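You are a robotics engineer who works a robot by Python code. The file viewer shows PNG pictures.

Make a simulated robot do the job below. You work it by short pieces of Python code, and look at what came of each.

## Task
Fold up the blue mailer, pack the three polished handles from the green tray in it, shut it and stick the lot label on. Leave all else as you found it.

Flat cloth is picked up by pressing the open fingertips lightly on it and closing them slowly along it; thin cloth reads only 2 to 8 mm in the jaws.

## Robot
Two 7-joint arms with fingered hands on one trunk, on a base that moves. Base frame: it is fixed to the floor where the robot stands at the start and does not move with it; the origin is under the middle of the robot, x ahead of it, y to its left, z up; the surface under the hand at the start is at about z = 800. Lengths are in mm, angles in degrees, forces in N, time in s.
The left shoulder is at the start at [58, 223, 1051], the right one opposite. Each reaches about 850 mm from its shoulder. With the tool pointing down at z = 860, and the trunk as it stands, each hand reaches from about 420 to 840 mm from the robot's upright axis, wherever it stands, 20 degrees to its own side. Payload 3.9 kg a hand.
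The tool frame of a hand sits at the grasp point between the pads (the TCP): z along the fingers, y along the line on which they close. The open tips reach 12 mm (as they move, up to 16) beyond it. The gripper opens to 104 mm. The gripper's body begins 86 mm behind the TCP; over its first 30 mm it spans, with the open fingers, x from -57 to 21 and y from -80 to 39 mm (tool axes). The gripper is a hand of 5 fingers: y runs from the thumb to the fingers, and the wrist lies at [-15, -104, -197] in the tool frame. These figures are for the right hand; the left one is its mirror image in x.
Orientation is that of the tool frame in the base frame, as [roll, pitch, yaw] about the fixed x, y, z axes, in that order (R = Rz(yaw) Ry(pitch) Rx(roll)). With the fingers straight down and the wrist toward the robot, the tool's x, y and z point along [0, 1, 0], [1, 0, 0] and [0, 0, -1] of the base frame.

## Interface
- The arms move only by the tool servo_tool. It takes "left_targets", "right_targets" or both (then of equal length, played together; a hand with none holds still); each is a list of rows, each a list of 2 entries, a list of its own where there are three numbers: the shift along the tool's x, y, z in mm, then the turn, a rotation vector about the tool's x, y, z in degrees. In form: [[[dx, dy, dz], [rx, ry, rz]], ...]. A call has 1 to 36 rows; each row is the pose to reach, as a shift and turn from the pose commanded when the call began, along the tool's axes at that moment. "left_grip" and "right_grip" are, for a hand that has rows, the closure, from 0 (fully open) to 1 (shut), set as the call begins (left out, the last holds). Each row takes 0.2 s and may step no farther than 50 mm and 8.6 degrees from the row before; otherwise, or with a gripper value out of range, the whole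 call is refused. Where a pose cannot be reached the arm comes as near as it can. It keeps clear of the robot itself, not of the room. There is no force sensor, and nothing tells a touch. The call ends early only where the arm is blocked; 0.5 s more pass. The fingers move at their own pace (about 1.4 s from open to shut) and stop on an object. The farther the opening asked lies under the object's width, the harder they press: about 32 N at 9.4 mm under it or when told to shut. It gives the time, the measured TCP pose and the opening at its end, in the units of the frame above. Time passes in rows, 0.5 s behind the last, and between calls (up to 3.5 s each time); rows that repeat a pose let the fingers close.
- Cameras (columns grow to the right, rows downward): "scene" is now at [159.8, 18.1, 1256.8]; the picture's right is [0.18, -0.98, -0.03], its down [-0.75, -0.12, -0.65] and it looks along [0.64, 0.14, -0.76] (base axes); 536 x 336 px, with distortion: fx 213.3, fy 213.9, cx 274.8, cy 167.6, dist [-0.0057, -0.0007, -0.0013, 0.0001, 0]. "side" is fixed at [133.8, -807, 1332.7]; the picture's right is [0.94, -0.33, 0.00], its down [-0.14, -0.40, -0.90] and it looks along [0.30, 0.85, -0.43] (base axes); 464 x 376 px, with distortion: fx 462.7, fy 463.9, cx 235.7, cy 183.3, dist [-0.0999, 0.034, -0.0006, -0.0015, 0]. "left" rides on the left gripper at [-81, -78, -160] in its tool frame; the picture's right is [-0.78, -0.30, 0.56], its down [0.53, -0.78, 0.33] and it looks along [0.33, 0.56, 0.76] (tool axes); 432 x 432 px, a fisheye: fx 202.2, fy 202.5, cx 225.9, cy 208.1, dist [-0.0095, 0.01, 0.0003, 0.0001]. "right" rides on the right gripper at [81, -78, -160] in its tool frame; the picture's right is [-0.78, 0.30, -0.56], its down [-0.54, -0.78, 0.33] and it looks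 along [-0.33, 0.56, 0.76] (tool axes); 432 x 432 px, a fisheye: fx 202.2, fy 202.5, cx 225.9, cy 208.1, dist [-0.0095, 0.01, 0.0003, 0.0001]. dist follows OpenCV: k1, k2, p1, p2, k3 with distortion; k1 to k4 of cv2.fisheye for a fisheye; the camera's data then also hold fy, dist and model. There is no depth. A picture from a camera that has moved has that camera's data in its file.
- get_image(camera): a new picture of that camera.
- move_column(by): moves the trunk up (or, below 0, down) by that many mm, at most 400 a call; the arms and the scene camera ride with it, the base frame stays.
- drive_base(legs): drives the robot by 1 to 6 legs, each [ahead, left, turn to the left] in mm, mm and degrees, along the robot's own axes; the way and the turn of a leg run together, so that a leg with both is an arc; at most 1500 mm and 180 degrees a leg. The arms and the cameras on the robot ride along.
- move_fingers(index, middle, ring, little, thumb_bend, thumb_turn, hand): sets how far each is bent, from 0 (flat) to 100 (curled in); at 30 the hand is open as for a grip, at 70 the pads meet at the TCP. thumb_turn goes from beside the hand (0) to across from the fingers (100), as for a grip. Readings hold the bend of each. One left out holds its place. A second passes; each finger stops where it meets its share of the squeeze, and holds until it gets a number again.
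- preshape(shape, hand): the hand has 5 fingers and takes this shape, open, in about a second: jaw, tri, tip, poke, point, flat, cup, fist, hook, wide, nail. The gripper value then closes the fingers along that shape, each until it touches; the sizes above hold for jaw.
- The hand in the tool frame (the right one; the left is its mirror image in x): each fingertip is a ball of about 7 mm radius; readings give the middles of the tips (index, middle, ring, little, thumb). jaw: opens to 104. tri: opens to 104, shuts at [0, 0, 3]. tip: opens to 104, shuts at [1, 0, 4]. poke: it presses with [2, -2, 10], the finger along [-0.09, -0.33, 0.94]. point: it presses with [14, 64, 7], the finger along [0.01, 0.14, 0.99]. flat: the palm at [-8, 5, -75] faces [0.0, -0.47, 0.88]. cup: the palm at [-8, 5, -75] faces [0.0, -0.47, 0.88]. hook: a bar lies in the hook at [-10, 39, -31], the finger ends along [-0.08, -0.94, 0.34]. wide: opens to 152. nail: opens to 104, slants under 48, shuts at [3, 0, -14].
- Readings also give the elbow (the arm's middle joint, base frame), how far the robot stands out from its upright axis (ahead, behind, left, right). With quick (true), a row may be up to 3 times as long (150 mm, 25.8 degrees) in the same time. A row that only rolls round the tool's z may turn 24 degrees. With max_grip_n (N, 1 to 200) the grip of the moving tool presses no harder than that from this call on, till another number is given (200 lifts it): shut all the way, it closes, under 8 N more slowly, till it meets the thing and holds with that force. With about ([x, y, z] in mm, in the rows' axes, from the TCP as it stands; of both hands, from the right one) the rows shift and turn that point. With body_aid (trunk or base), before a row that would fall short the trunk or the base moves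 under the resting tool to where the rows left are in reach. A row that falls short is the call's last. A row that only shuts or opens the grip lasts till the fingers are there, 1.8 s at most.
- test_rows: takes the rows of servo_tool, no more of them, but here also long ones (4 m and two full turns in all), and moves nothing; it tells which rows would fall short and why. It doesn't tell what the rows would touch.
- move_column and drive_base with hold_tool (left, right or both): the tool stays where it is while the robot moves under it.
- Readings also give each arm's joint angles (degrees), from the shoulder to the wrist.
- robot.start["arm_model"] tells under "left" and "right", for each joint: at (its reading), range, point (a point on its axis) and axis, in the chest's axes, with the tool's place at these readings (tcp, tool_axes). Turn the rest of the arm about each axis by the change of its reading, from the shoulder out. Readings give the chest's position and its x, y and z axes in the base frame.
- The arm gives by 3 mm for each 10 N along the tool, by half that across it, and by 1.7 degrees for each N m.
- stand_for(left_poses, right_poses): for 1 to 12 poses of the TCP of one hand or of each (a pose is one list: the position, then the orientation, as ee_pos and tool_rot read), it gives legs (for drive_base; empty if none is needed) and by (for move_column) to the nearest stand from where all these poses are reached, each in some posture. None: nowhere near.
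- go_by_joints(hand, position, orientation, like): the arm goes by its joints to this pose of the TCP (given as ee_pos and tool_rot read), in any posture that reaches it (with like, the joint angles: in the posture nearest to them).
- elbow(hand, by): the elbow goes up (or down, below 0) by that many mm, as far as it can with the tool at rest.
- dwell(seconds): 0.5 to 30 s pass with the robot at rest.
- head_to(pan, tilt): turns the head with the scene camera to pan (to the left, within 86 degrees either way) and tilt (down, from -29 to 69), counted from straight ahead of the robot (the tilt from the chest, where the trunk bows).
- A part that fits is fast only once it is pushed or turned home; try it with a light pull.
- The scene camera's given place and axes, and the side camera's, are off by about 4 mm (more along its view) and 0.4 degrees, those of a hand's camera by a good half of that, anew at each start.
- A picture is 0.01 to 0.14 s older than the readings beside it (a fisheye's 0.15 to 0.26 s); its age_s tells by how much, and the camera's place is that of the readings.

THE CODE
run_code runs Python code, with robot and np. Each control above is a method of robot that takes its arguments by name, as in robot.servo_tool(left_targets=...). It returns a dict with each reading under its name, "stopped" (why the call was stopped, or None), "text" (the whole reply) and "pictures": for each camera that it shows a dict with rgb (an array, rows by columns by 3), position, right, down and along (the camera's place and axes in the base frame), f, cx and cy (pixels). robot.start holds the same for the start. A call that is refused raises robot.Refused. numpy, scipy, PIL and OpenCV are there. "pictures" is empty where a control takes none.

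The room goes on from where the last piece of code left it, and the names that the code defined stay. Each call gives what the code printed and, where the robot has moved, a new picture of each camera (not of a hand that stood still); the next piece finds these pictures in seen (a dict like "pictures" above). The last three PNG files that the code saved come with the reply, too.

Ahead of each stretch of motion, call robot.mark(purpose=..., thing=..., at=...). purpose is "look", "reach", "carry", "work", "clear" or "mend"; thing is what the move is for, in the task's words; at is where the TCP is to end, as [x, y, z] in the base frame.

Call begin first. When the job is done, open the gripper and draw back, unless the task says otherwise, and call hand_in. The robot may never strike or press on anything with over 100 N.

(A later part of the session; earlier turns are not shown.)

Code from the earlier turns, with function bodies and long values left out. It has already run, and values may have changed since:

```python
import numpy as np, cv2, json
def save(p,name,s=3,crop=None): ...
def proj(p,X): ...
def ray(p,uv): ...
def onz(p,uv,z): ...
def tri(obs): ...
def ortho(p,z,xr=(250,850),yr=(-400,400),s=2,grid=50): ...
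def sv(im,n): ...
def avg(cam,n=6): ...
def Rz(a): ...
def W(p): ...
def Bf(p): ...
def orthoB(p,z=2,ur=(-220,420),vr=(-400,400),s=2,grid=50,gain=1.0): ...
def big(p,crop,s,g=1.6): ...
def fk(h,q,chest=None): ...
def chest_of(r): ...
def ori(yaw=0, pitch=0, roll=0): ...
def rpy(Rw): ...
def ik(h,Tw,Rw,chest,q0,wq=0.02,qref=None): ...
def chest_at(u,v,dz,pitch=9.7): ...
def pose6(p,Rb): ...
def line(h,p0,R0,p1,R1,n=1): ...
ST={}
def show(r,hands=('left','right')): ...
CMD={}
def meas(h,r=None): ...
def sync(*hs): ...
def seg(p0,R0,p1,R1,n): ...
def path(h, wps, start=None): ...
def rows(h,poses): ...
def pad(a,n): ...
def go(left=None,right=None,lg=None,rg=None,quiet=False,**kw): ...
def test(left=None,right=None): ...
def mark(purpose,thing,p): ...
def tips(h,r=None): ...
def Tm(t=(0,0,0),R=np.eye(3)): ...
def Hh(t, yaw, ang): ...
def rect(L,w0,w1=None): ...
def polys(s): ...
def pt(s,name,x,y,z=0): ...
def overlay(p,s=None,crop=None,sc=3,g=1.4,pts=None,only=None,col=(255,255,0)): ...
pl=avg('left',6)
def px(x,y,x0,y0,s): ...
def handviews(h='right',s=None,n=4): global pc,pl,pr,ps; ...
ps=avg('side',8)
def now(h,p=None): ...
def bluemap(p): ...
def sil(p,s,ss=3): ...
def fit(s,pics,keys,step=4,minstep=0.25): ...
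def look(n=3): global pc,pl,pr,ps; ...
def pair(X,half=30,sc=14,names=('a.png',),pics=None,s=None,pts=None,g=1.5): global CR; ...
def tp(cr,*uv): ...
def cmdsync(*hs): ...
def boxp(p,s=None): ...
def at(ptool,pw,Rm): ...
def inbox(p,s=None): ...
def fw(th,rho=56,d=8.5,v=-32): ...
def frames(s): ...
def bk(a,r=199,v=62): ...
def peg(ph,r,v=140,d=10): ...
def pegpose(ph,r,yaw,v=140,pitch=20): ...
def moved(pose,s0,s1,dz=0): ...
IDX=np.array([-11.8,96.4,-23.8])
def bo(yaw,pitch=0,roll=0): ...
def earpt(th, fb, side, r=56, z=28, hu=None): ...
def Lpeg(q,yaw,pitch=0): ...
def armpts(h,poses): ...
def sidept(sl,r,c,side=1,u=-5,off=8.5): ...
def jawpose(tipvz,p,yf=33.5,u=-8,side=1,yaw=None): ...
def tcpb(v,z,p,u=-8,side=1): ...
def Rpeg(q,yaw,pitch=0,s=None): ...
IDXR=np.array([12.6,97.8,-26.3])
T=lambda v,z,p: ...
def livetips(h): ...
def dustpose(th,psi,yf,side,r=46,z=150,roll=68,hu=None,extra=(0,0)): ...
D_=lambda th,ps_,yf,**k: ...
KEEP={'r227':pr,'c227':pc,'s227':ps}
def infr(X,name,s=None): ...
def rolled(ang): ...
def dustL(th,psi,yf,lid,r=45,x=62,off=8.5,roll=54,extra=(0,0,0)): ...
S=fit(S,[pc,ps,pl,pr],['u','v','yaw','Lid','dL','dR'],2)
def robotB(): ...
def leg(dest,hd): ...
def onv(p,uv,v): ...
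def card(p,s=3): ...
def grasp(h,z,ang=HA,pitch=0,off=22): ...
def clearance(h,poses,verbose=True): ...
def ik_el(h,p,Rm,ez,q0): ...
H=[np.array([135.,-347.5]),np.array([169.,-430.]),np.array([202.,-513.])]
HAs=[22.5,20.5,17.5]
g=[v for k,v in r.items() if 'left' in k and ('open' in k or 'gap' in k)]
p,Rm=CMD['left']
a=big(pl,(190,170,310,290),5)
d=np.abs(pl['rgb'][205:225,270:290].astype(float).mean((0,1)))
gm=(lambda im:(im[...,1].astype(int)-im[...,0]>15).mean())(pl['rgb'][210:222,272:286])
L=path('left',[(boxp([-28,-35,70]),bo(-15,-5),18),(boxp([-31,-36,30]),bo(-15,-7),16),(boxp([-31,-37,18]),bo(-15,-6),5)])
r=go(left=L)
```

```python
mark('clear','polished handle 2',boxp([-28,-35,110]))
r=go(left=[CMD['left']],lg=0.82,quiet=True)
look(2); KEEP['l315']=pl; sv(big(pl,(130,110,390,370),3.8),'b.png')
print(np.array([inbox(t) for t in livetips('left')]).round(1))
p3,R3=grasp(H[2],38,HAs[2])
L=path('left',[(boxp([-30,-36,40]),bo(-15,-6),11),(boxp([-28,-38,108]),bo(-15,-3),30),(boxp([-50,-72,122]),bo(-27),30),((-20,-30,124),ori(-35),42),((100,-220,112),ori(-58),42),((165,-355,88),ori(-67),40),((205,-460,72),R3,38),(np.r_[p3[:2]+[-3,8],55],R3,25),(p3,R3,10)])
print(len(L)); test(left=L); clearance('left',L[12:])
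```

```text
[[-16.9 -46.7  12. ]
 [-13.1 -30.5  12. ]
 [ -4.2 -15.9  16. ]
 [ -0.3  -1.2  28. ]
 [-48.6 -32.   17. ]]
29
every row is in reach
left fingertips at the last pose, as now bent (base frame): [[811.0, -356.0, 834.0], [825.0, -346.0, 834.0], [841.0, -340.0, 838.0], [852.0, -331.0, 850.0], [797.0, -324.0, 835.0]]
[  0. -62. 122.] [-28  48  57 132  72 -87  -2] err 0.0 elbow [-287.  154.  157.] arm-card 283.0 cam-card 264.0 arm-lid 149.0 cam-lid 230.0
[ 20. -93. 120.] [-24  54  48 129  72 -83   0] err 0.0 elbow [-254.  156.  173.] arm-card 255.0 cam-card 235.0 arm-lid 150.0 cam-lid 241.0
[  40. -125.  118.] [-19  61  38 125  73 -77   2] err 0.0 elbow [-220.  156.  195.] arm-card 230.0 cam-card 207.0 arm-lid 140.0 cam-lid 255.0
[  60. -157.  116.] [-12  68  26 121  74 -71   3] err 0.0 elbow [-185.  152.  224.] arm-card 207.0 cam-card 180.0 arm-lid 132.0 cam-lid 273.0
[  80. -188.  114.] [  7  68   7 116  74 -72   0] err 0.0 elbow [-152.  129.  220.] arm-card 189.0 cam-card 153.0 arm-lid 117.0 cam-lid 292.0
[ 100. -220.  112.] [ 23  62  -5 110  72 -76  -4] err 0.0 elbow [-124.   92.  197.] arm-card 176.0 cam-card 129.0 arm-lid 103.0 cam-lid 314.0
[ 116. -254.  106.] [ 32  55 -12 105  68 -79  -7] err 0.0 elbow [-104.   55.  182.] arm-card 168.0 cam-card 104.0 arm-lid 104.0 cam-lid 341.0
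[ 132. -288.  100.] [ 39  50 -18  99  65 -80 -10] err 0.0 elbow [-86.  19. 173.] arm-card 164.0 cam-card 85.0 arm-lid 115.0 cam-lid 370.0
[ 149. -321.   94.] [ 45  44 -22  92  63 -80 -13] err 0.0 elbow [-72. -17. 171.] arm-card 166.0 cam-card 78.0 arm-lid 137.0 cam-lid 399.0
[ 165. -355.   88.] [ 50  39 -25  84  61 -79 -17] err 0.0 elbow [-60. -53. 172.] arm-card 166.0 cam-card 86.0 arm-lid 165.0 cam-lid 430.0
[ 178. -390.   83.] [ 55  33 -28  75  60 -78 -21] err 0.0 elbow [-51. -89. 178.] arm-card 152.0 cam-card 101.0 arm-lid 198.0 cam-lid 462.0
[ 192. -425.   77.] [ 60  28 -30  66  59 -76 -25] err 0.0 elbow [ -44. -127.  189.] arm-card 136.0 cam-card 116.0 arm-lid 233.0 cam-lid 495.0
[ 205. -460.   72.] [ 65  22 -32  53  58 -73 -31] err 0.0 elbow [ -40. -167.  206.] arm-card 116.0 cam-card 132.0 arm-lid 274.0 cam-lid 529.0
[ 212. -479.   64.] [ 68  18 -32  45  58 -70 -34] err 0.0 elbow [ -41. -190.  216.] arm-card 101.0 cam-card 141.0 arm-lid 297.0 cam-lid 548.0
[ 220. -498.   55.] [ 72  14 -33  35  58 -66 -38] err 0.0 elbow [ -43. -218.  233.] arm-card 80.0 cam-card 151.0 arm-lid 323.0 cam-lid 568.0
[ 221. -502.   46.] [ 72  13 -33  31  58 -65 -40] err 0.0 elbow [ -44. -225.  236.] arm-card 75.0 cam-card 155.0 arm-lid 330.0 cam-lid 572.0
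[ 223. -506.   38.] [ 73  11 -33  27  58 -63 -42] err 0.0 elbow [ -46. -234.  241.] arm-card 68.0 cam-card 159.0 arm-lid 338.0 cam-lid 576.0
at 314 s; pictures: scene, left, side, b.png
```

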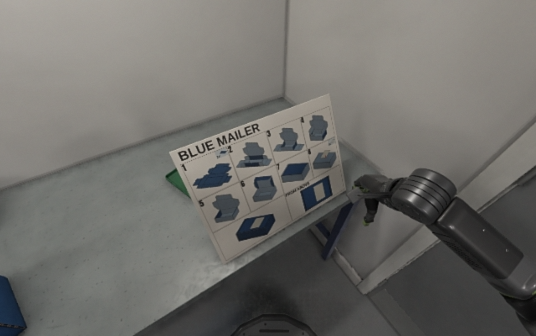

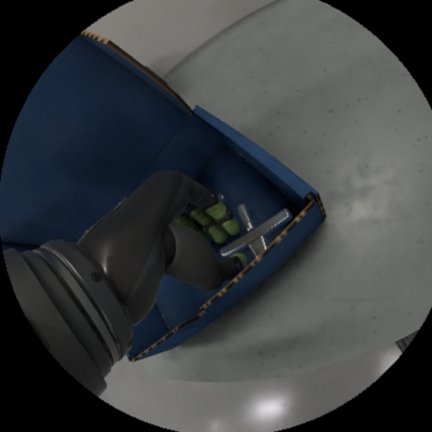

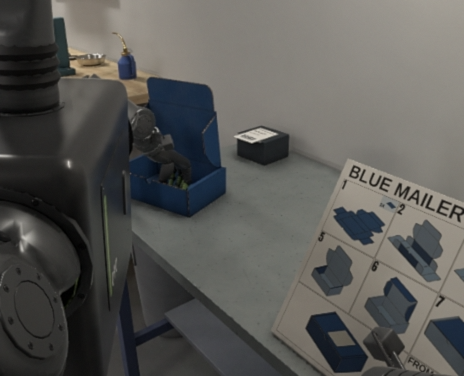

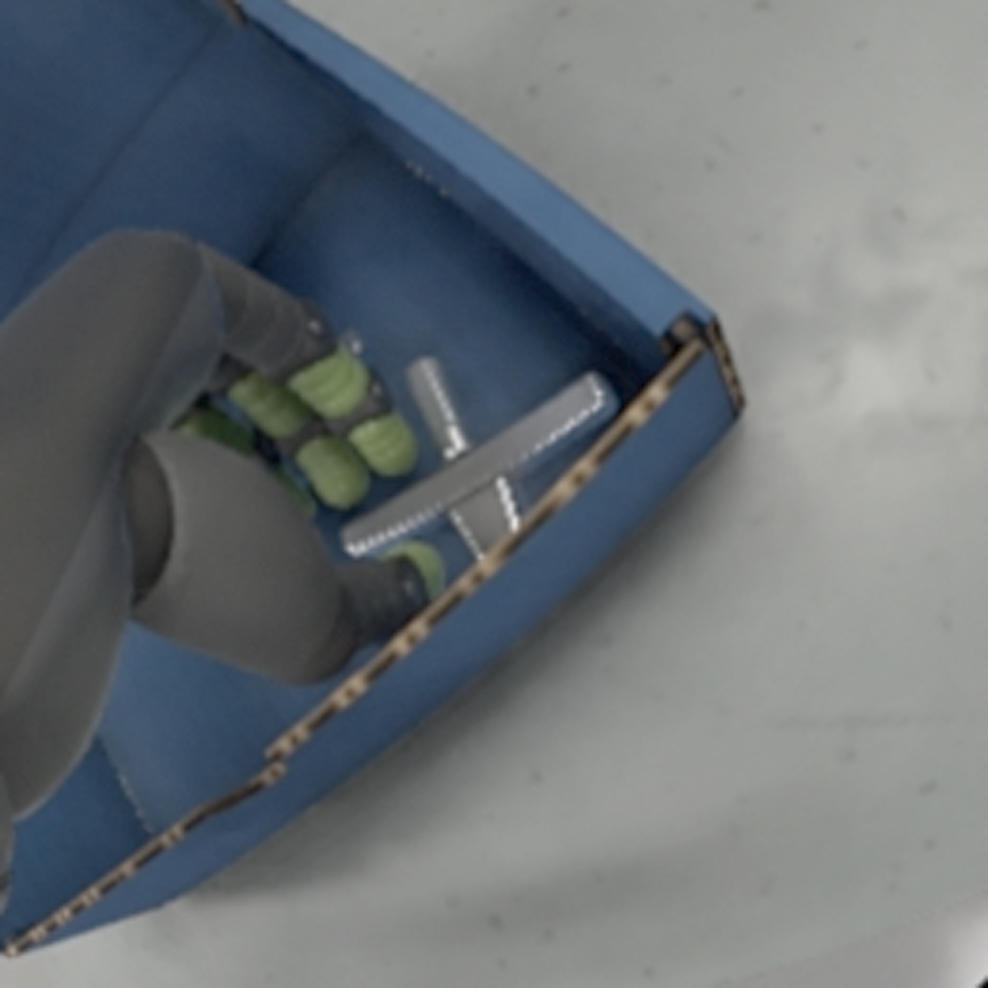

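```python
import io,contextlib
for pit,rol in [(0,0),(6,0),(10,0),(14,0),(8,8),(8,-8),(0,-10),(0,10)]:
    p3,_=grasp(H[2],17.5,HAs[2]); R3=ori(HAs[2]-90,pit,rol)
    L_=path('left',[(boxp([-28,-38,108]),bo(-15,-3),30),((-20,-30,124),ori(-35),42),((100,-220,112),ori(-58),42),((165,-355,88),ori(-67,pit/2),40),((205,-460,72),R3,38),(p3,R3,20)])
    f=io.StringIO()
    with contextlib.redirect_stdout(f): clearance('left',L_)
    ls=f.getvalue().strip().split('\n'); print(pit,rol,ls[-1], 'min cam', min(float(l.split('cam-card')[1].split()[0]) for l in ls))
```

```text
0 0 [ 223. -506.   18.] [ 73  10 -33  23  59 -60 -45] err 0.0 elbow [ -49. -240.  240.] arm-card 64.0 cam-card 168.0 arm-lid 342.0 cam-lid 576.0 min cam 78.0
6 0 [ 223. -506.   18.] [ 67  14 -31  34  62 -58 -44] err 0.0 elbow [ -50. -212.  209.] arm-card 92.0 cam-card 169.0 arm-lid 317.0 cam-lid 560.0 min cam 79.0
10 0 [ 223. -506.   18.] [ 64  16 -29  39  64 -56 -45] err 0.0 elbow [ -53. -199.  194.] arm-card 104.0 cam-card 170.0 arm-lid 305.0 cam-lid 550.0 min cam 80.0
14 0 [ 223. -506.   18.] [ 61  17 -27  42  66 -54 -47] err 0.0 elbow [ -57. -188.  181.] arm-card 114.0 cam-card 171.0 arm-lid 295.0 cam-lid 540.0 min cam 82.0
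8 8 [ 223. -506.   18.] [ 61  17 -33  47  56 -54 -39] err 0.0 elbow [ -57. -189.  182.] arm-card 104.0 cam-card 159.0 arm-lid 296.0 cam-lid 557.0 min cam 79.0
8 -8 [ 223. -506.   18.] [ 74  10 -26  15  69 -59 -55] err 0.0 elbow [ -46. -236.  245.] arm-card 75.0 cam-card 182.0 arm-lid 340.0 cam-lid 553.0 min cam 79.0
0 -10 [ 223. -506.   18.] [ 79   8 -30   7  67 -61 -53] err 13.3 elbow [ -47. -256.  272.] arm-card 52.0 cam-card 188.0 arm-lid 358.0 cam-lid 574.0 min cam 78.0
0 10 [ 223. -506.   18.] [ 66  14 -37  42  50 -58 -34] err 0.0 elbow [ -53. -211.  203.] arm-card 82.0 cam-card 155.0 arm-lid 315.0 cam-lid 579.0 min cam 78.0
at 314 s; pictures: none, as the robot has not moved
```

```python
p3,R3=grasp(H[2],38,HAs[2],pitch=7)
L=path('left',[(boxp([-30,-36,40]),bo(-15,-6),11),(boxp([-28,-38,108]),bo(-15,-3),30),(boxp([-50,-72,122]),bo(-27),30),((-20,-30,124),ori(-35),42),((100,-220,112),ori(-58,2),42),((165,-355,88),ori(-67,5),40),((205,-460,72),R3,38),(np.r_[p3[:2]+[-3,8],55],R3,25),(p3,R3,10)])
test(left=L)
r=go(left=L[:17])
look(2); KEEP['s318']=ps; KEEP['l318']=pl
q=ST['left_joint angles']
if q[1]<86:
    mark('reach','polished handle 3',np.r_[p3[:2],17])
    r=go(left=L[17:],lg=0.70)
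    look(4); KEEP['l321']=pl
    sv(orthoB(pl,8,(140,280),(-580,-440),5,20,1.2),'o8.png')
    sv(big(pl,(150,130,370,330),4.5),'a.png')
print(livetips('left').round(1))
```

```text
every row is in reach
left fingertips at the last pose, as now bent (base frame): [[811.0, -356.0, 836.0], [825.0, -346.0, 836.0], [840.0, -340.0, 840.0], [851.0, -329.0, 852.0], [797.0, -325.0, 833.0]]
{'stopped': None, 'clock': 318.2, 'robot x, y, heading': [77.2, -344.5, -14.3], 'chest position': [65.4, -340.4, 1137.6], 'head pan, tilt': [0.0, 44.0]}
left B [  80.  -189.   112.3] z [ 0.01 -0.02 -1.  ] y [ 0.59 -0.81  0.02] gap 20.0 jaw q [ -5  83   9 118  80 -54   5] elbow [-150  154  297]
   left meas-cmd [-0.  -0.7 -1.7] rot [0.2 0.2 0.1]
{'stopped': None, 'clock': 321.3, 'robot x, y, heading': [77.2, -344.5, -14.3], 'chest position': [66.2, -342.5, 1139.6], 'head pan, tilt': [0.0, 44.0]}
left B [ 223.8 -509.7   38.8] z [ 0.03 -0.11 -0.99] y [ 0.3  -0.95  0.12] gap 32.5 jaw q [ 67  17 -35  41  64 -60 -38] elbow [ -40 -199  207]
   left meas-cmd [ 0.9 -3.4  0.8] rot [0.1 0.1 0.2]
[[ 224.4 -529.6   37. ]
 [ 240.4 -525.3   37. ]
 [ 255.8 -519.7   40. ]
 [ 270.6 -516.    53. ]
 [ 215.8 -483.9   32. ]]
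at 321 s; pictures: scene, left, side, o8.png, a.png
```

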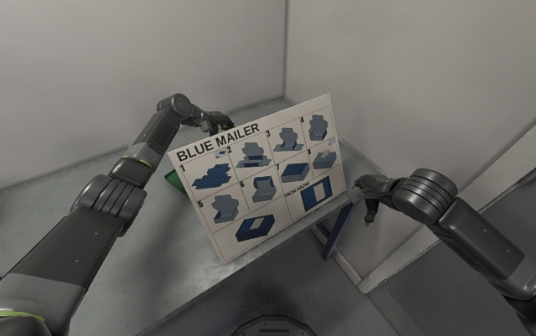

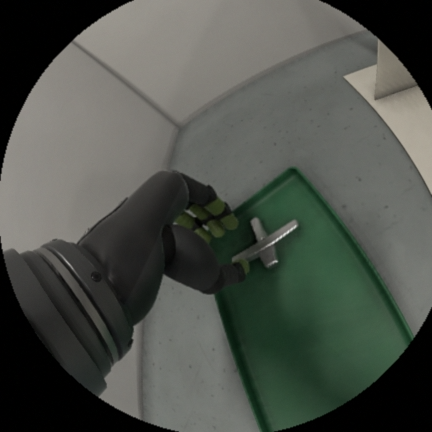

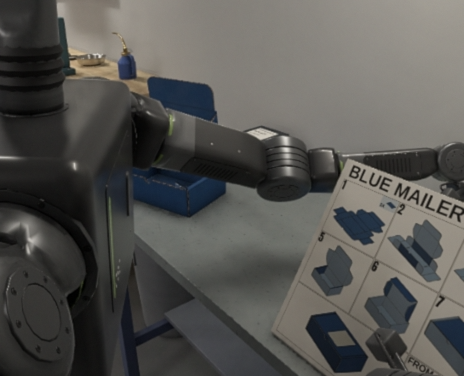

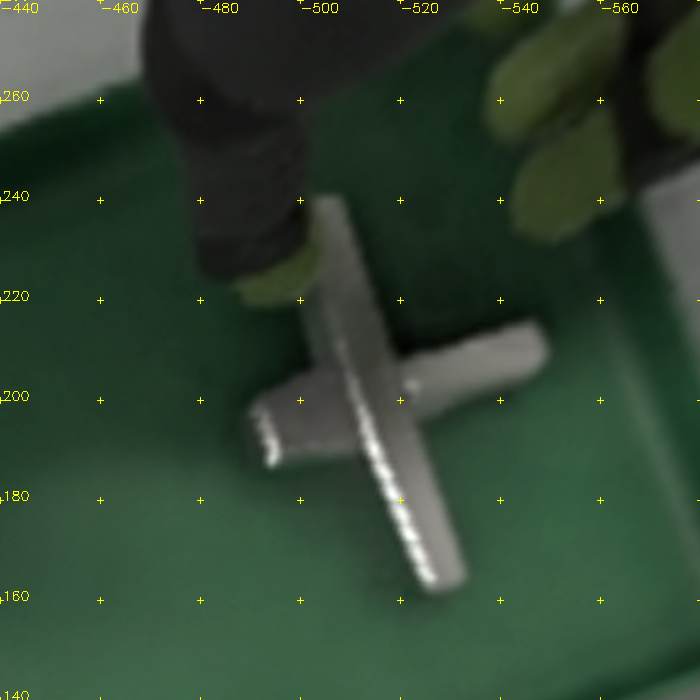

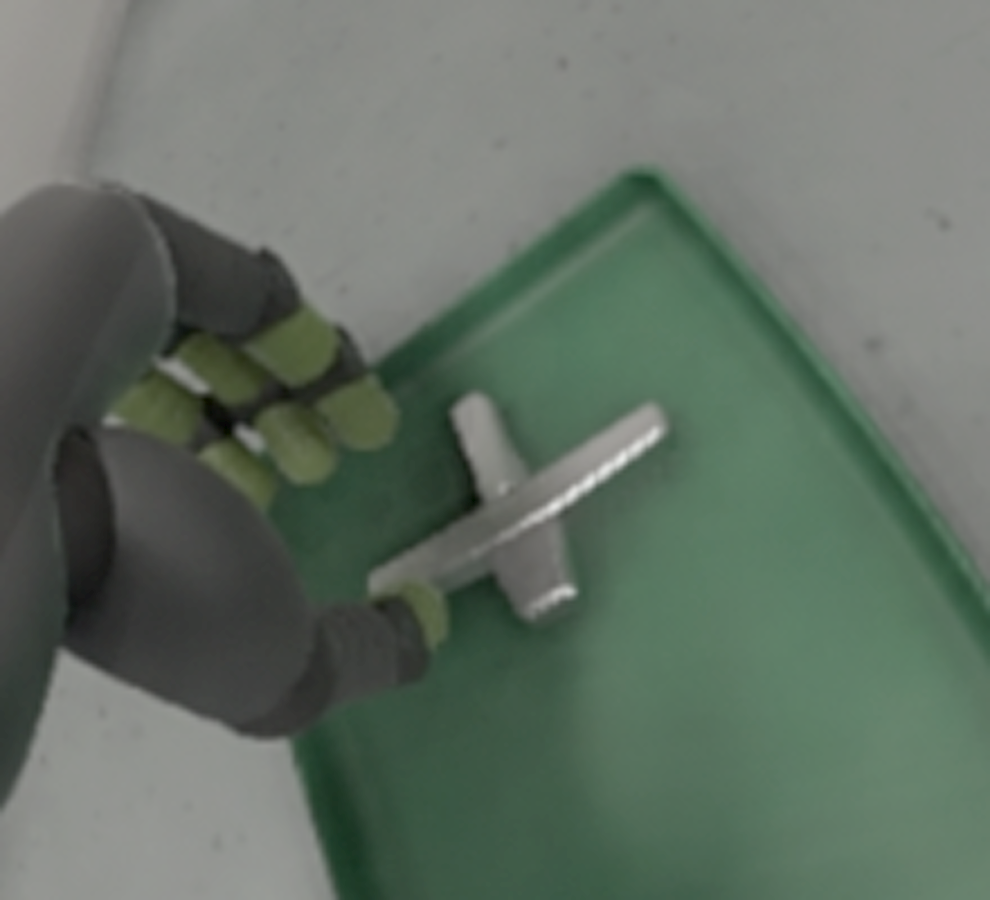

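```python
H[2]=np.array([201.5,-515.])
p,Rm=grasp(H[2],17.8,17.2,pitch=6,off=21.5)
r=go(left=path('left',[(p,Rm,9)]))
r=go(left=[CMD['left']]*3,lg=1.0,max_grip_n=20)
print(livetips('left').round(1))
look(2); a=big(pl,(190,170,310,290),6); sv(a,'a.png')
```

```text
{'stopped': None, 'clock': 322.2, 'robot x, y, heading': [77.2, -344.5, -14.3], 'chest position': [66.1, -342.5, 1139.7], 'head pan, tilt': [0.0, 44.0]}
left B [ 222.8 -510.8   18.7] z [ 0.03 -0.1  -0.99] y [ 0.29 -0.95  0.11] gap 32.4 jaw q [ 67  15 -35  36  65 -58 -42] elbow [ -44 -208  210]
   left meas-cmd [ 0.7 -2.1  0.9] rot [-0.2  0.   0. ]
{'stopped': None, 'clock': 324.9, 'robot x, y, heading': [77.2, -344.5, -14.3], 'chest position': [66.1, -342.4, 1139.6], 'head pan, tilt': [0.0, 44.0]}
left B [ 223.2 -508.7   17.9] z [ 0.03 -0.1  -0.99] y [ 0.29 -0.95  0.11] gap 1.9 jaw q [ 67  15 -35  36  65 -58 -42] elbow [ -44 -206  208]
   left meas-cmd [ 1.2 -0.1  0.1] rot [-0.2 -0.1 -0. ]
[[ 218.2 -516.1   13. ]
 [ 234.3 -514.9   15. ]
 [ 248.  -501.5   17. ]
 [ 263.1 -496.8   30. ]
 [ 220.1 -496.8   13. ]]
at 325 s; pictures: scene, left, side, a.png
```

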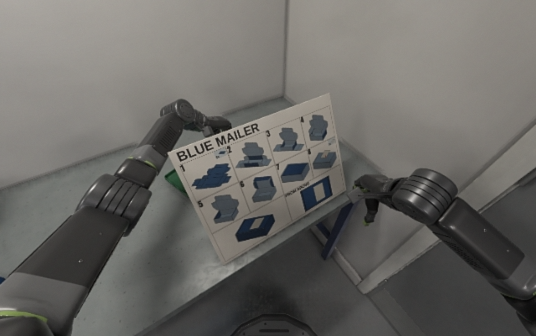

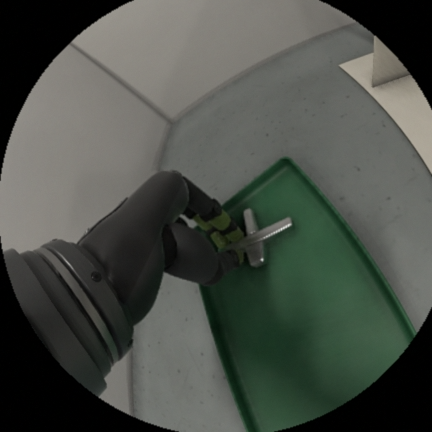

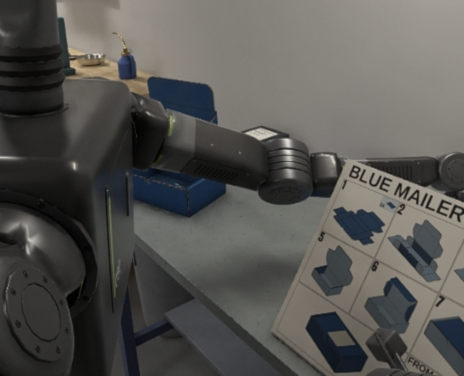

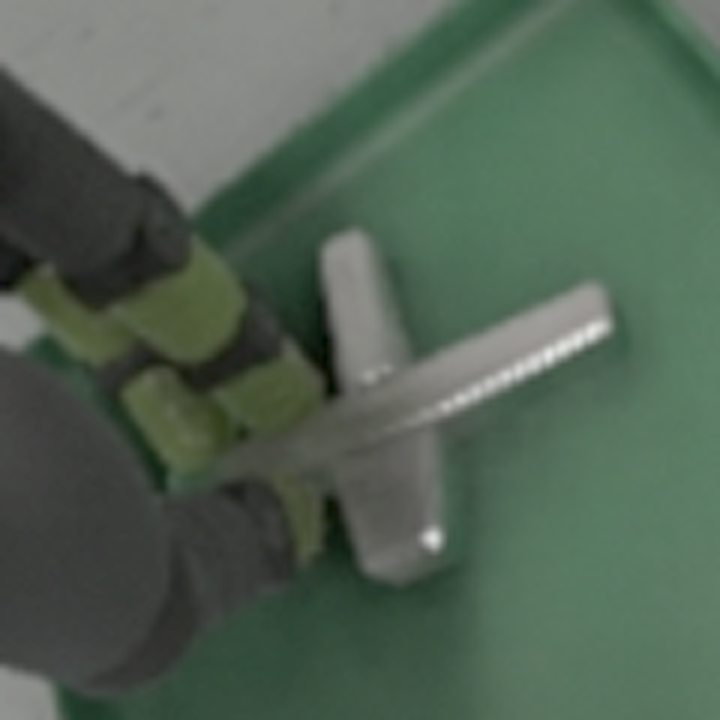

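```python
p,Rm=CMD['left']; mark('carry','polished handle 3',boxp([-24,46,18]))
L=path('left',[(p+[0,0,8],None,4),(p+[-4,12,36],None,12),((205,-455,72),ori(-71,6),25),((165,-355,88),ori(-67,5),38),((100,-220,114),ori(-58,2),40),((-20,-30,124),ori(-35),42),(boxp([-60,-65,122]),bo(-28),36),(boxp([-35,10,112]),bo(-19),30),(boxp([-25,38,100]),bo(-17),20)])
test(left=L)
r=go(left=L[:6]); print(livetips('left').round(1))
look(2); sv(big(pl,(190,170,310,290),6),'a.png')
```

```text
every row is in reach
left fingertips at the last pose, as now bent (base frame): [[300.0, 269.0, 895.0], [297.0, 285.0, 896.0], [284.0, 298.0, 899.0], [279.0, 313.0, 912.0], [281.0, 269.0, 897.0]]
{'stopped': None, 'clock': 326.7, 'robot x, y, heading': [77.2, -344.5, -14.3], 'chest position': [66.3, -342.1, 1139.6], 'head pan, tilt': [0.0, 44.0]}
left B [ 210.8 -475.8   62.1] z [ 0.03 -0.09 -1.  ] y [ 0.31 -0.95  0.1 ] gap 0.6 jaw q [ 63  24 -34  56  63 -65 -31] elbow [ -39 -156  197]
   left meas-cmd [-0.7  0.  -0.8] rot [ 0.3  0.2 -0.1]
[[ 208.2 -484.6   59. ]
 [ 225.2 -480.6   60. ]
 [ 237.4 -468.7   62. ]
 [ 251.5 -463.8   75. ]
 [ 208.2 -464.7   59. ]]
at 327 s; pictures: scene, left, side, a.png
```

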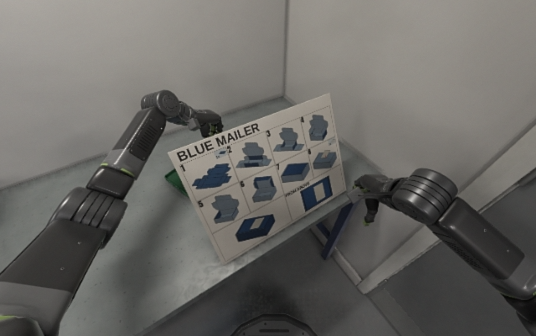

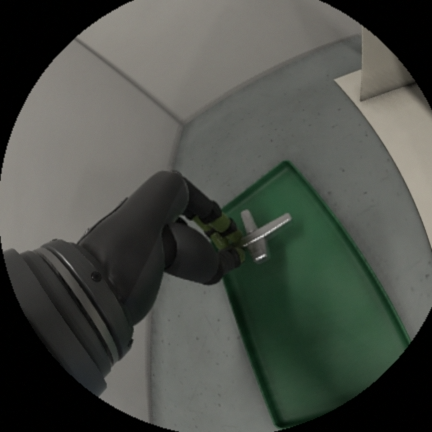

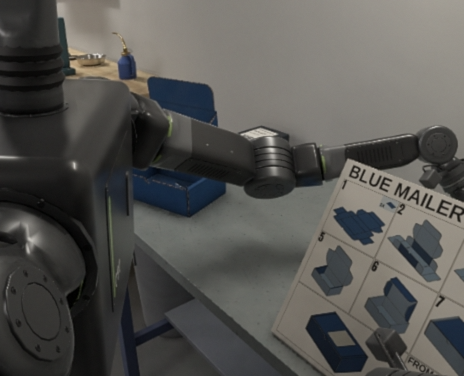

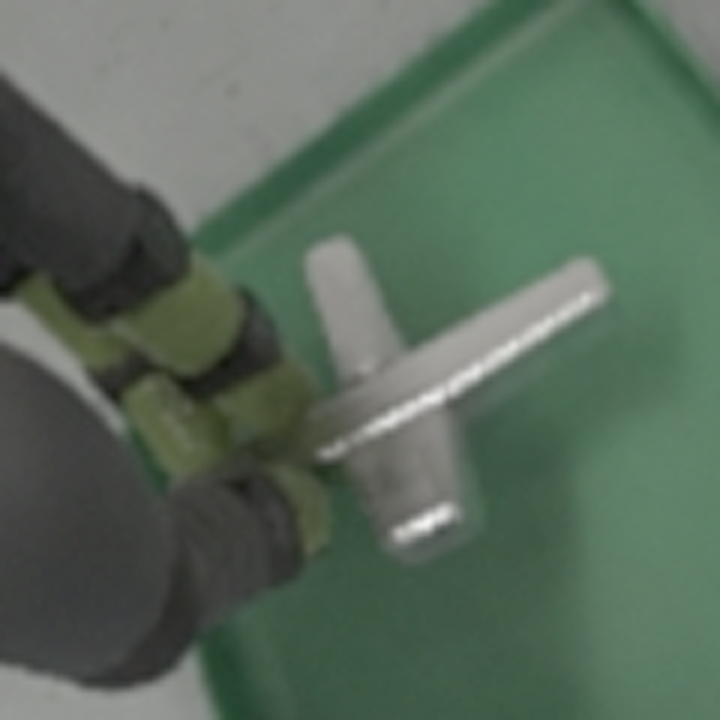

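```python
r=go(left=L[6:])
look(3); KEEP['l333']=pl
S1=fit(S,[pl,ps],['u','v','yaw','Lid'],3); print({k:round(S1[k],1) for k in('u','v','yaw','Lid')})
sv(big(pl,(100,80,400,380),3.3),'a.png')
sv(big(ps,(100,40,300,240),4.5),'b.png')
def orthobox(p,z,s=4,ur=(-100,100),vr=(-130,130),gain=1.8,S_=None):
    us=ur[1]-np.arange(int((ur[1]-ur[0])*s))/s; vs=vr[1]-np.arange(int((vr[1]-vr[0])*s))/s
    V,U=np.meshgrid(vs,us); s_=S_ or S
    X=np.stack([U,V,np.full_like(U,z)],-1)@Rz(s_['yaw']).T+[s_['u'],s_['v'],0]
    uv=proj(p,W(X)).astype(np.float32); im=cv2.remap(p['rgb'],uv[...,0],uv[...,1],cv2.INTER_CUBIC); im=(255*(im/255.)**(1/gain)).astype(np.uint8).copy()
    for x in range(int(np.ceil(ur[0]/25)*25),int(ur[1])+1,25):
        cv2.putText(im,str(x),(2,int((ur[1]-x)*s)),0,0.45,(255,255,0),1)
        for y in range(int(np.ceil(vr[0]/25)*25),int(vr[1])+1,25): cv2.drawMarker(im,(int((vr[1]-y)*s),int((ur[1]-x)*s)),(255,255,0),0,7,1)
    for y in range(int(np.ceil(vr[0]/25)*25),int(vr[1])+1,25): cv2.putText(im,str(y),(int((vr[1]-y)*s),12),0,0.45,(255,255,0),1)
    return im
sv(orthobox(pl,10),'c.png')
```

```text
{'stopped': None, 'clock': 332.8, 'robot x, y, heading': [77.2, -344.5, -14.3], 'chest position': [62.8, -340.4, 1140.8], 'head pan, tilt': [0.0, 44.0]}
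left B [-79.9 233.3  98.6] z [ 0. -0. -1.] y [ 1.    0.06 -0.  ] gap 0.7 jaw q [-41  26  93 112  67 -89 -16] elbow [-417  127  135]
   left meas-cmd [ 2.3  0.9 -1.4] rot [-0.1 -0.  -0.1]
{'u': -44.8, 'v': 207.0, 'yaw': 20.7, 'Lid': 9.5}
at 333 s; pictures: scene, left, side, a.png, b.png, c.png
```

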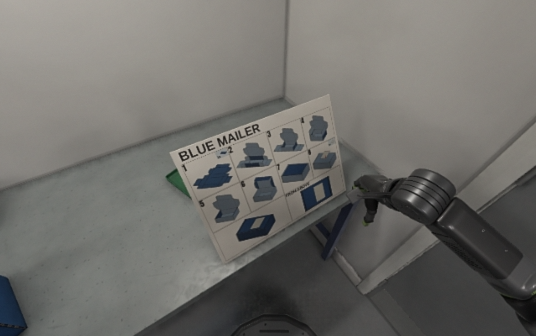

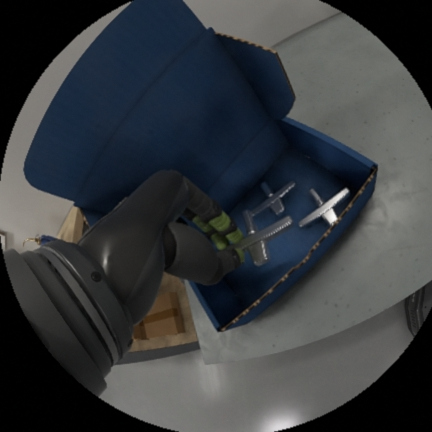

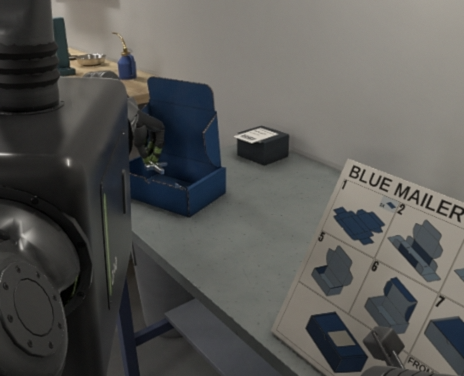

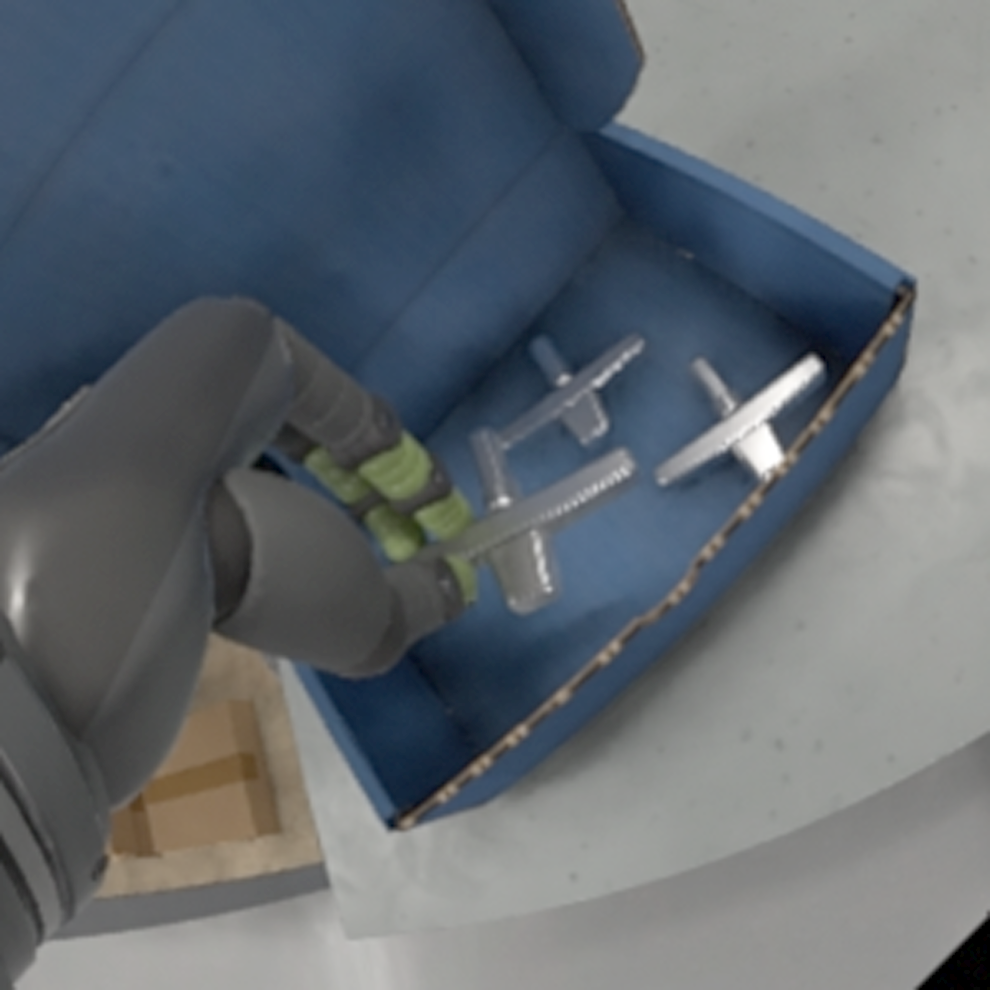

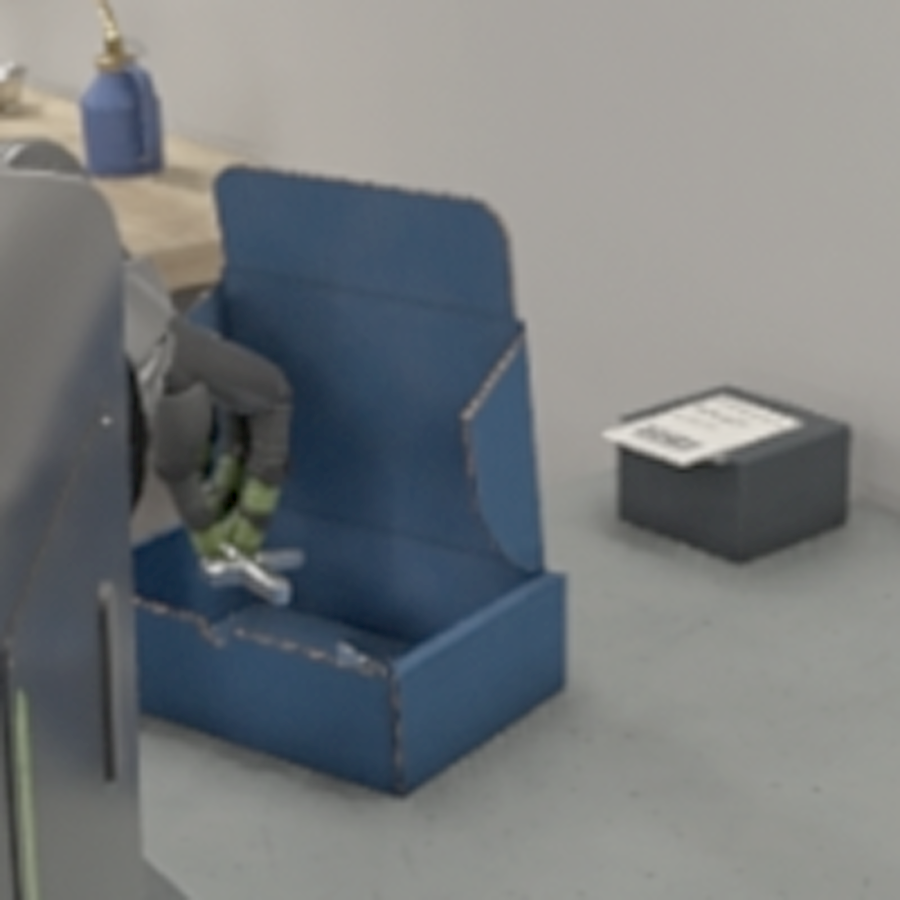

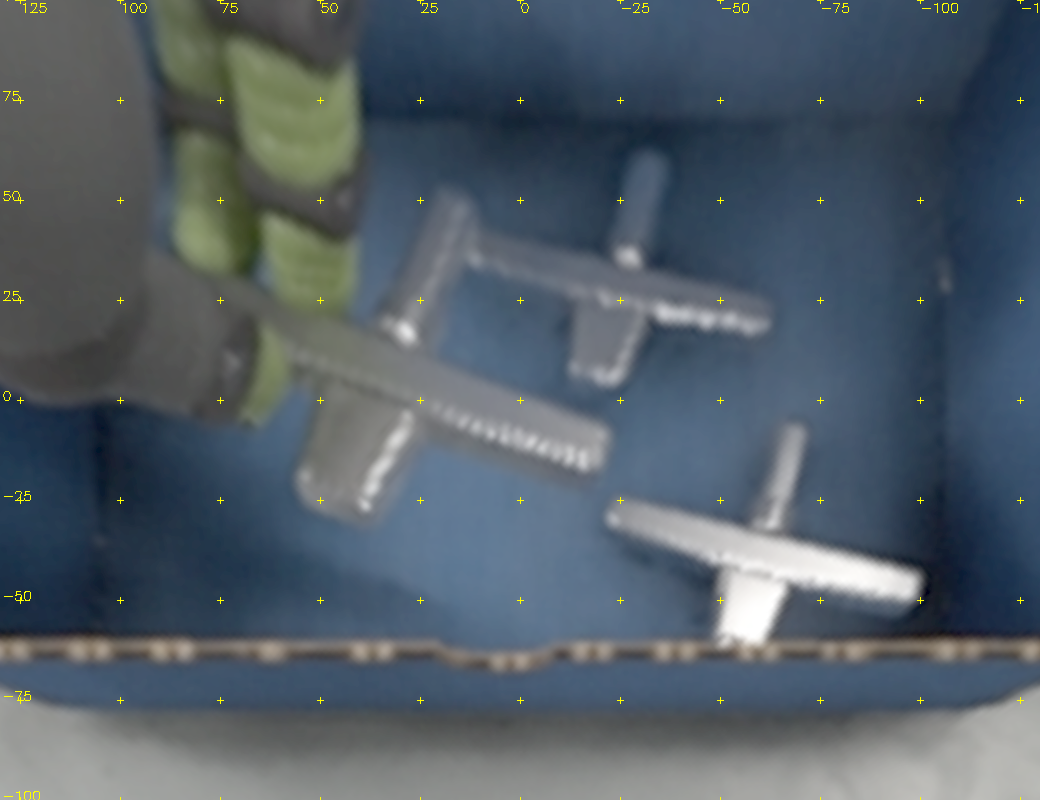

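```python
L=path('left',[(boxp([-18,43,60]),bo(-15,0),20),(boxp([-15,45,28]),bo(-14,1),16),(boxp([-15,45,17.5]),bo(-14,2),4)])
test(left=L)
r=go(left=L)
mark('clear','polished handle 3',boxp([-25,30,110]))
r=go(left=[CMD['left']],lg=0.80,quiet=True)
look(2); KEEP['l337']=pl; sv(big(pl,(130,110,390,370),3.8),'b.png')
print(np.array([inbox(t) for t in livetips('left')]).round(1))
print(robotB())
```

```text
every row is in reach
left fingertips at the last pose, as now bent (base frame): [[304.0, 281.0, 813.0], [298.0, 297.0, 814.0], [286.0, 310.0, 816.0], [280.0, 323.0, 829.0], [284.0, 280.0, 814.0]]
{'stopped': None, 'clock': 335.1, 'robot x, y, heading': [77.2, -344.5, -14.3], 'chest position': [63.7, -339.8, 1139.7], 'head pan, tilt': [0.0, 44.0]}
left B [-75.  242.5  17.8] z [ 0.04  0.   -1.  ] y [0.99 0.11 0.04] gap 0.7 jaw q [-35  20  85 107  60 -78 -22] elbow [-426   92  102]
   left meas-cmd [0.3 0.1 0.3] rot [ 0.  -0.1 -0.3]
[[  1.1  34.6  13. ]
 [  5.4  51.5  14. ]
 [  8.6  66.8  18. ]
 [ 13.3  80.9  30. ]
 [-32.8  49.7  14. ]]
(array([-473.917304  , -290.81450955]), -31.900000000000002)
at 336 s; pictures: scene, left, side, b.png
```

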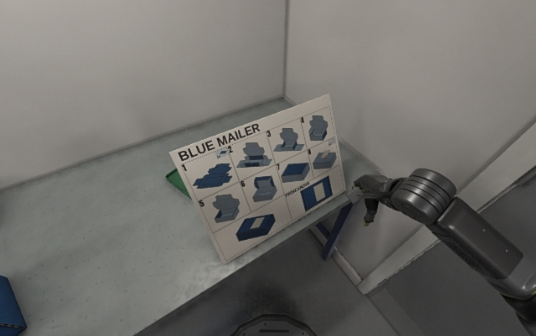

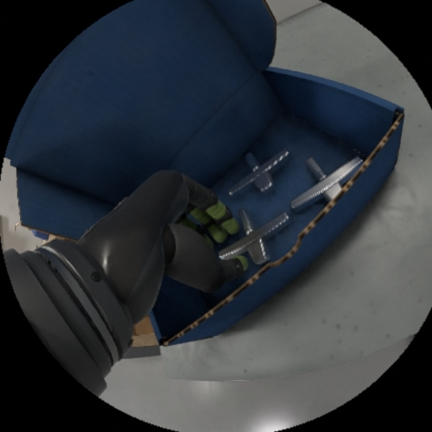

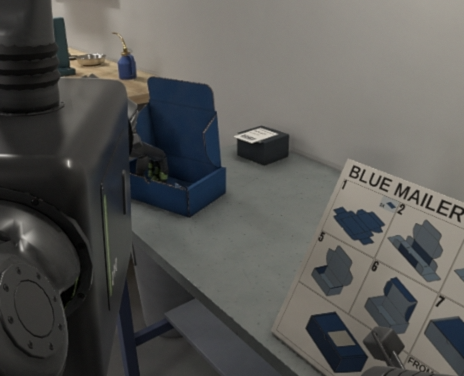

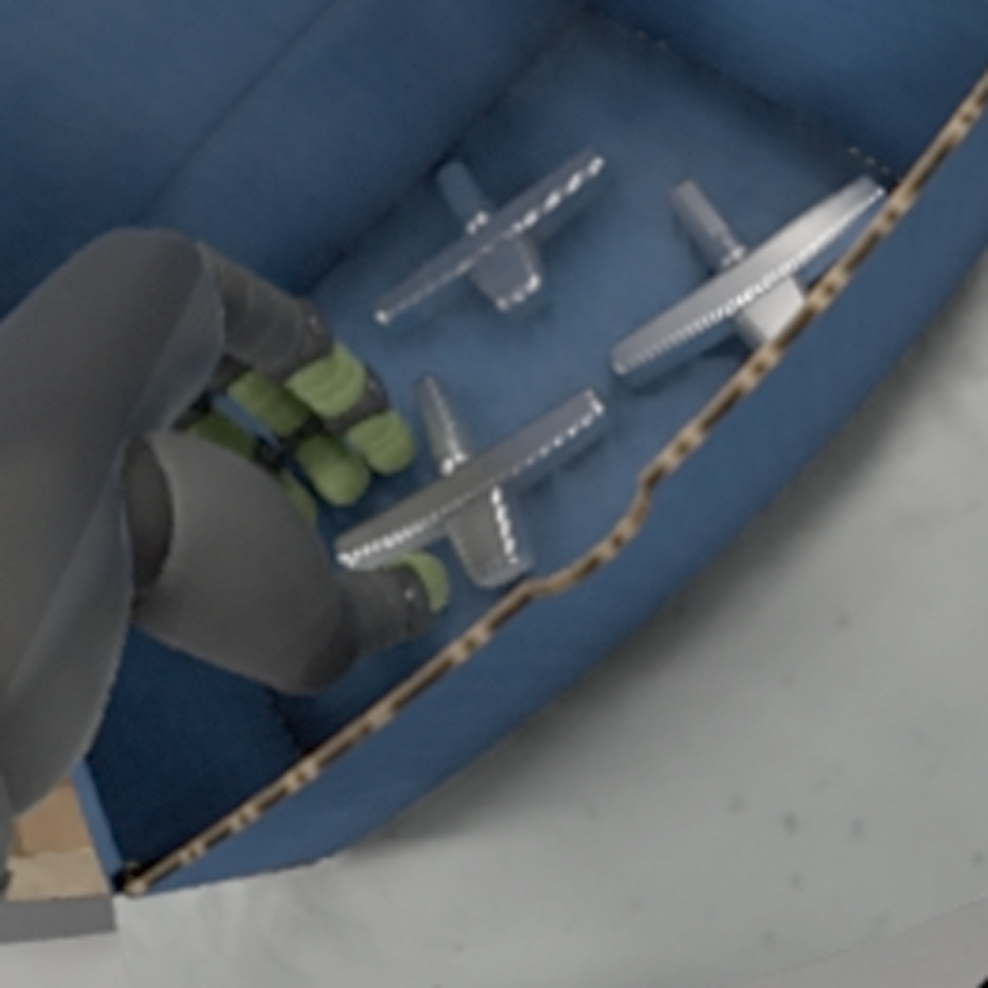

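```python
P0=polys(dict(S,u=0,v=0,yaw=0,Lid=90,Tk=90,Bk=90))
for k in P0: print(k,P0[k].round(1).tolist())
print(IDX,IDXR)
for k in ('l251','l257','r227','s227'):
    p=KEEP[k]; print(k,Bf(p['position']).round(0), proj(p,W([270,260,68])).round(0))
```

```text
base [[-76.0, -116.0, 1.5], [76.0, -116.0, 1.5], [76.0, 116.0, 1.5], [-76.0, 116.0, 1.5]]
F [[-76.0, 114.5, 1.5], [-76.0, 114.5, 71.5], [-76.0, 10.0, 71.5], [-76.0, 7.0, 64.5], [-76.0, 0.0, 61.5], [-76.0, -7.0, 64.5], [-76.0, -10.0, 71.5], [-76.0, -114.5, 71.5], [-76.0, -114.5, 1.5]]
Bk [[76.0, -114.5, 1.5], [76.0, -114.5, 71.5], [76.0, 114.5, 71.5], [76.0, 114.5, 1.5]]
eFL [[-76.0, 114.5, 3.5], [-8.0, 114.5, 4.0], [-4.0, 114.5, 7.5], [-4.0, 114.5, 51.5], [-26.0, 114.5, 65.5], [-76.0, 114.5, 69.5]]
eFR [[-76.0, -114.5, 3.5], [-8.0, -114.5, 4.0], [-4.0, -114.5, 7.5], [-4.0, -114.5, 51.5], [-26.0, -114.5, 65.5], [-76.0, -114.5, 69.5]]
eBL [[76.0, 114.5, 3.5], [8.0, 114.5, 4.0], [4.0, 114.5, 7.5], [4.0, 114.5, 51.5], [26.0, 114.5, 65.5], [76.0, 114.5, 69.5]]
eBR [[76.0, -114.5, 3.5], [8.0, -114.5, 4.0], [4.0, -114.5, 7.5], [4.0, -114.5, 51.5], [26.0, -114.5, 65.5], [76.0, -114.5, 69.5]]
Lid [[76.0, -106.5, 71.5], [-73.0, -106.5, 71.5], [-73.0, 106.5, 71.5], [76.0, 106.5, 71.5]]
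Tk [[-73.0, -102.0, 71.5], [-73.0, -101.0, 19.5], [-73.0, -96.0, 9.5], [-73.0, -87.0, 6.5], [-73.0, 87.0, 6.5], [-73.0, 96.0, 9.5], [-73.0, 101.0, 19.5], [-73.0, 102.0, 71.5]]
dL [[73.0, 106.5, 71.5], [71.0, 106.8, 61.5], [62.0, 107.4, 46.5], [43.0, 108.0, 29.5], [21.0, 108.5, 14.5], [4.0, 108.7, 9.5], [-46.0, 108.7, 9.5], [-68.0, 106.5, 71.5]]
sL [[77.5, 116.0, 1.5], [77.5, 116.0, 73.5], [-77.5, 116.0, 73.5], [-77.5, 116.0, 1.5]]
r1L [[73.5, 116.0, 73.5], [73.5, 109.0, 73.5], [-73.5, 109.0, 73.5], [-73.5, 116.0, 73.5]]
r2L [[73.0, 109.0, 73.5], [70.5, 109.0, 5.0], [-70.5, 109.0, 5.0], [-73.0, 109.0, 73.5]]
dR [[73.0, -106.5, 71.5], [71.0, -106.7, 61.5], [62.0, -106.9, 46.5], [43.0, -107.2, 29.5], [21.0, -107.5, 14.5], [4.0, -107.6, 9.5], [-46.0, -107.6, 9.5], [-68.0, -106.5, 71.5]]
sR [[-77.5, -116.0, 1.5], [-77.5, -116.0, 73.5], [77.5, -116.0, 73.5], [77.5, -116.0, 1.5]]
r1R [[-73.5, -116.0, 73.5], [-73.5, -109.0, 73.5], [73.5, -109.0, 73.5], [73.5, -116.0, 73.5]]
r2R [[-73.0, -109.0, 73.5], [-70.5, -109.0, 5.0], [70.5, -109.0, 5.0], [73.0, -109.0, 73.5]]
[-11.8  96.4 -23.8] [ 12.6  97.8 -26.3]
l251 [-55. 474. 294.] [200. 141.]
l257 [-130.  365.  287.] [236. 143.]
r227 [-131. -131.  309.] [191. 136.]
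s227 [-560. -749.  533.] [254. 137.]
at 336 s; pictures: none, as the robot has not moved
```

```python
ims=[];CR={}
for k in ('l251','l257','r227'):
    p=KEEP[k]; c=proj(p,W([280,260,60])).round().astype(int); x0=max(0,min(c[0]-50,332)); y0=max(0,min(c[1]-50,332)); CR[k]=(x0,y0); print(k,x0,y0)
    ims.append(big(p,(x0,y0,x0+100,y0+100),7,1.3))
sv(np.hstack(ims[:2]),'a.png'); sv(ims[2],'b.png')
look(8); KEEP['s337']=ps; sv(big(ps,(225,115,300,175),13,1.2),'c.png')
```

```text
l251 148 91
l257 185 94
r227 144 86
at 336 s; pictures: a.png, b.png, c.png
```

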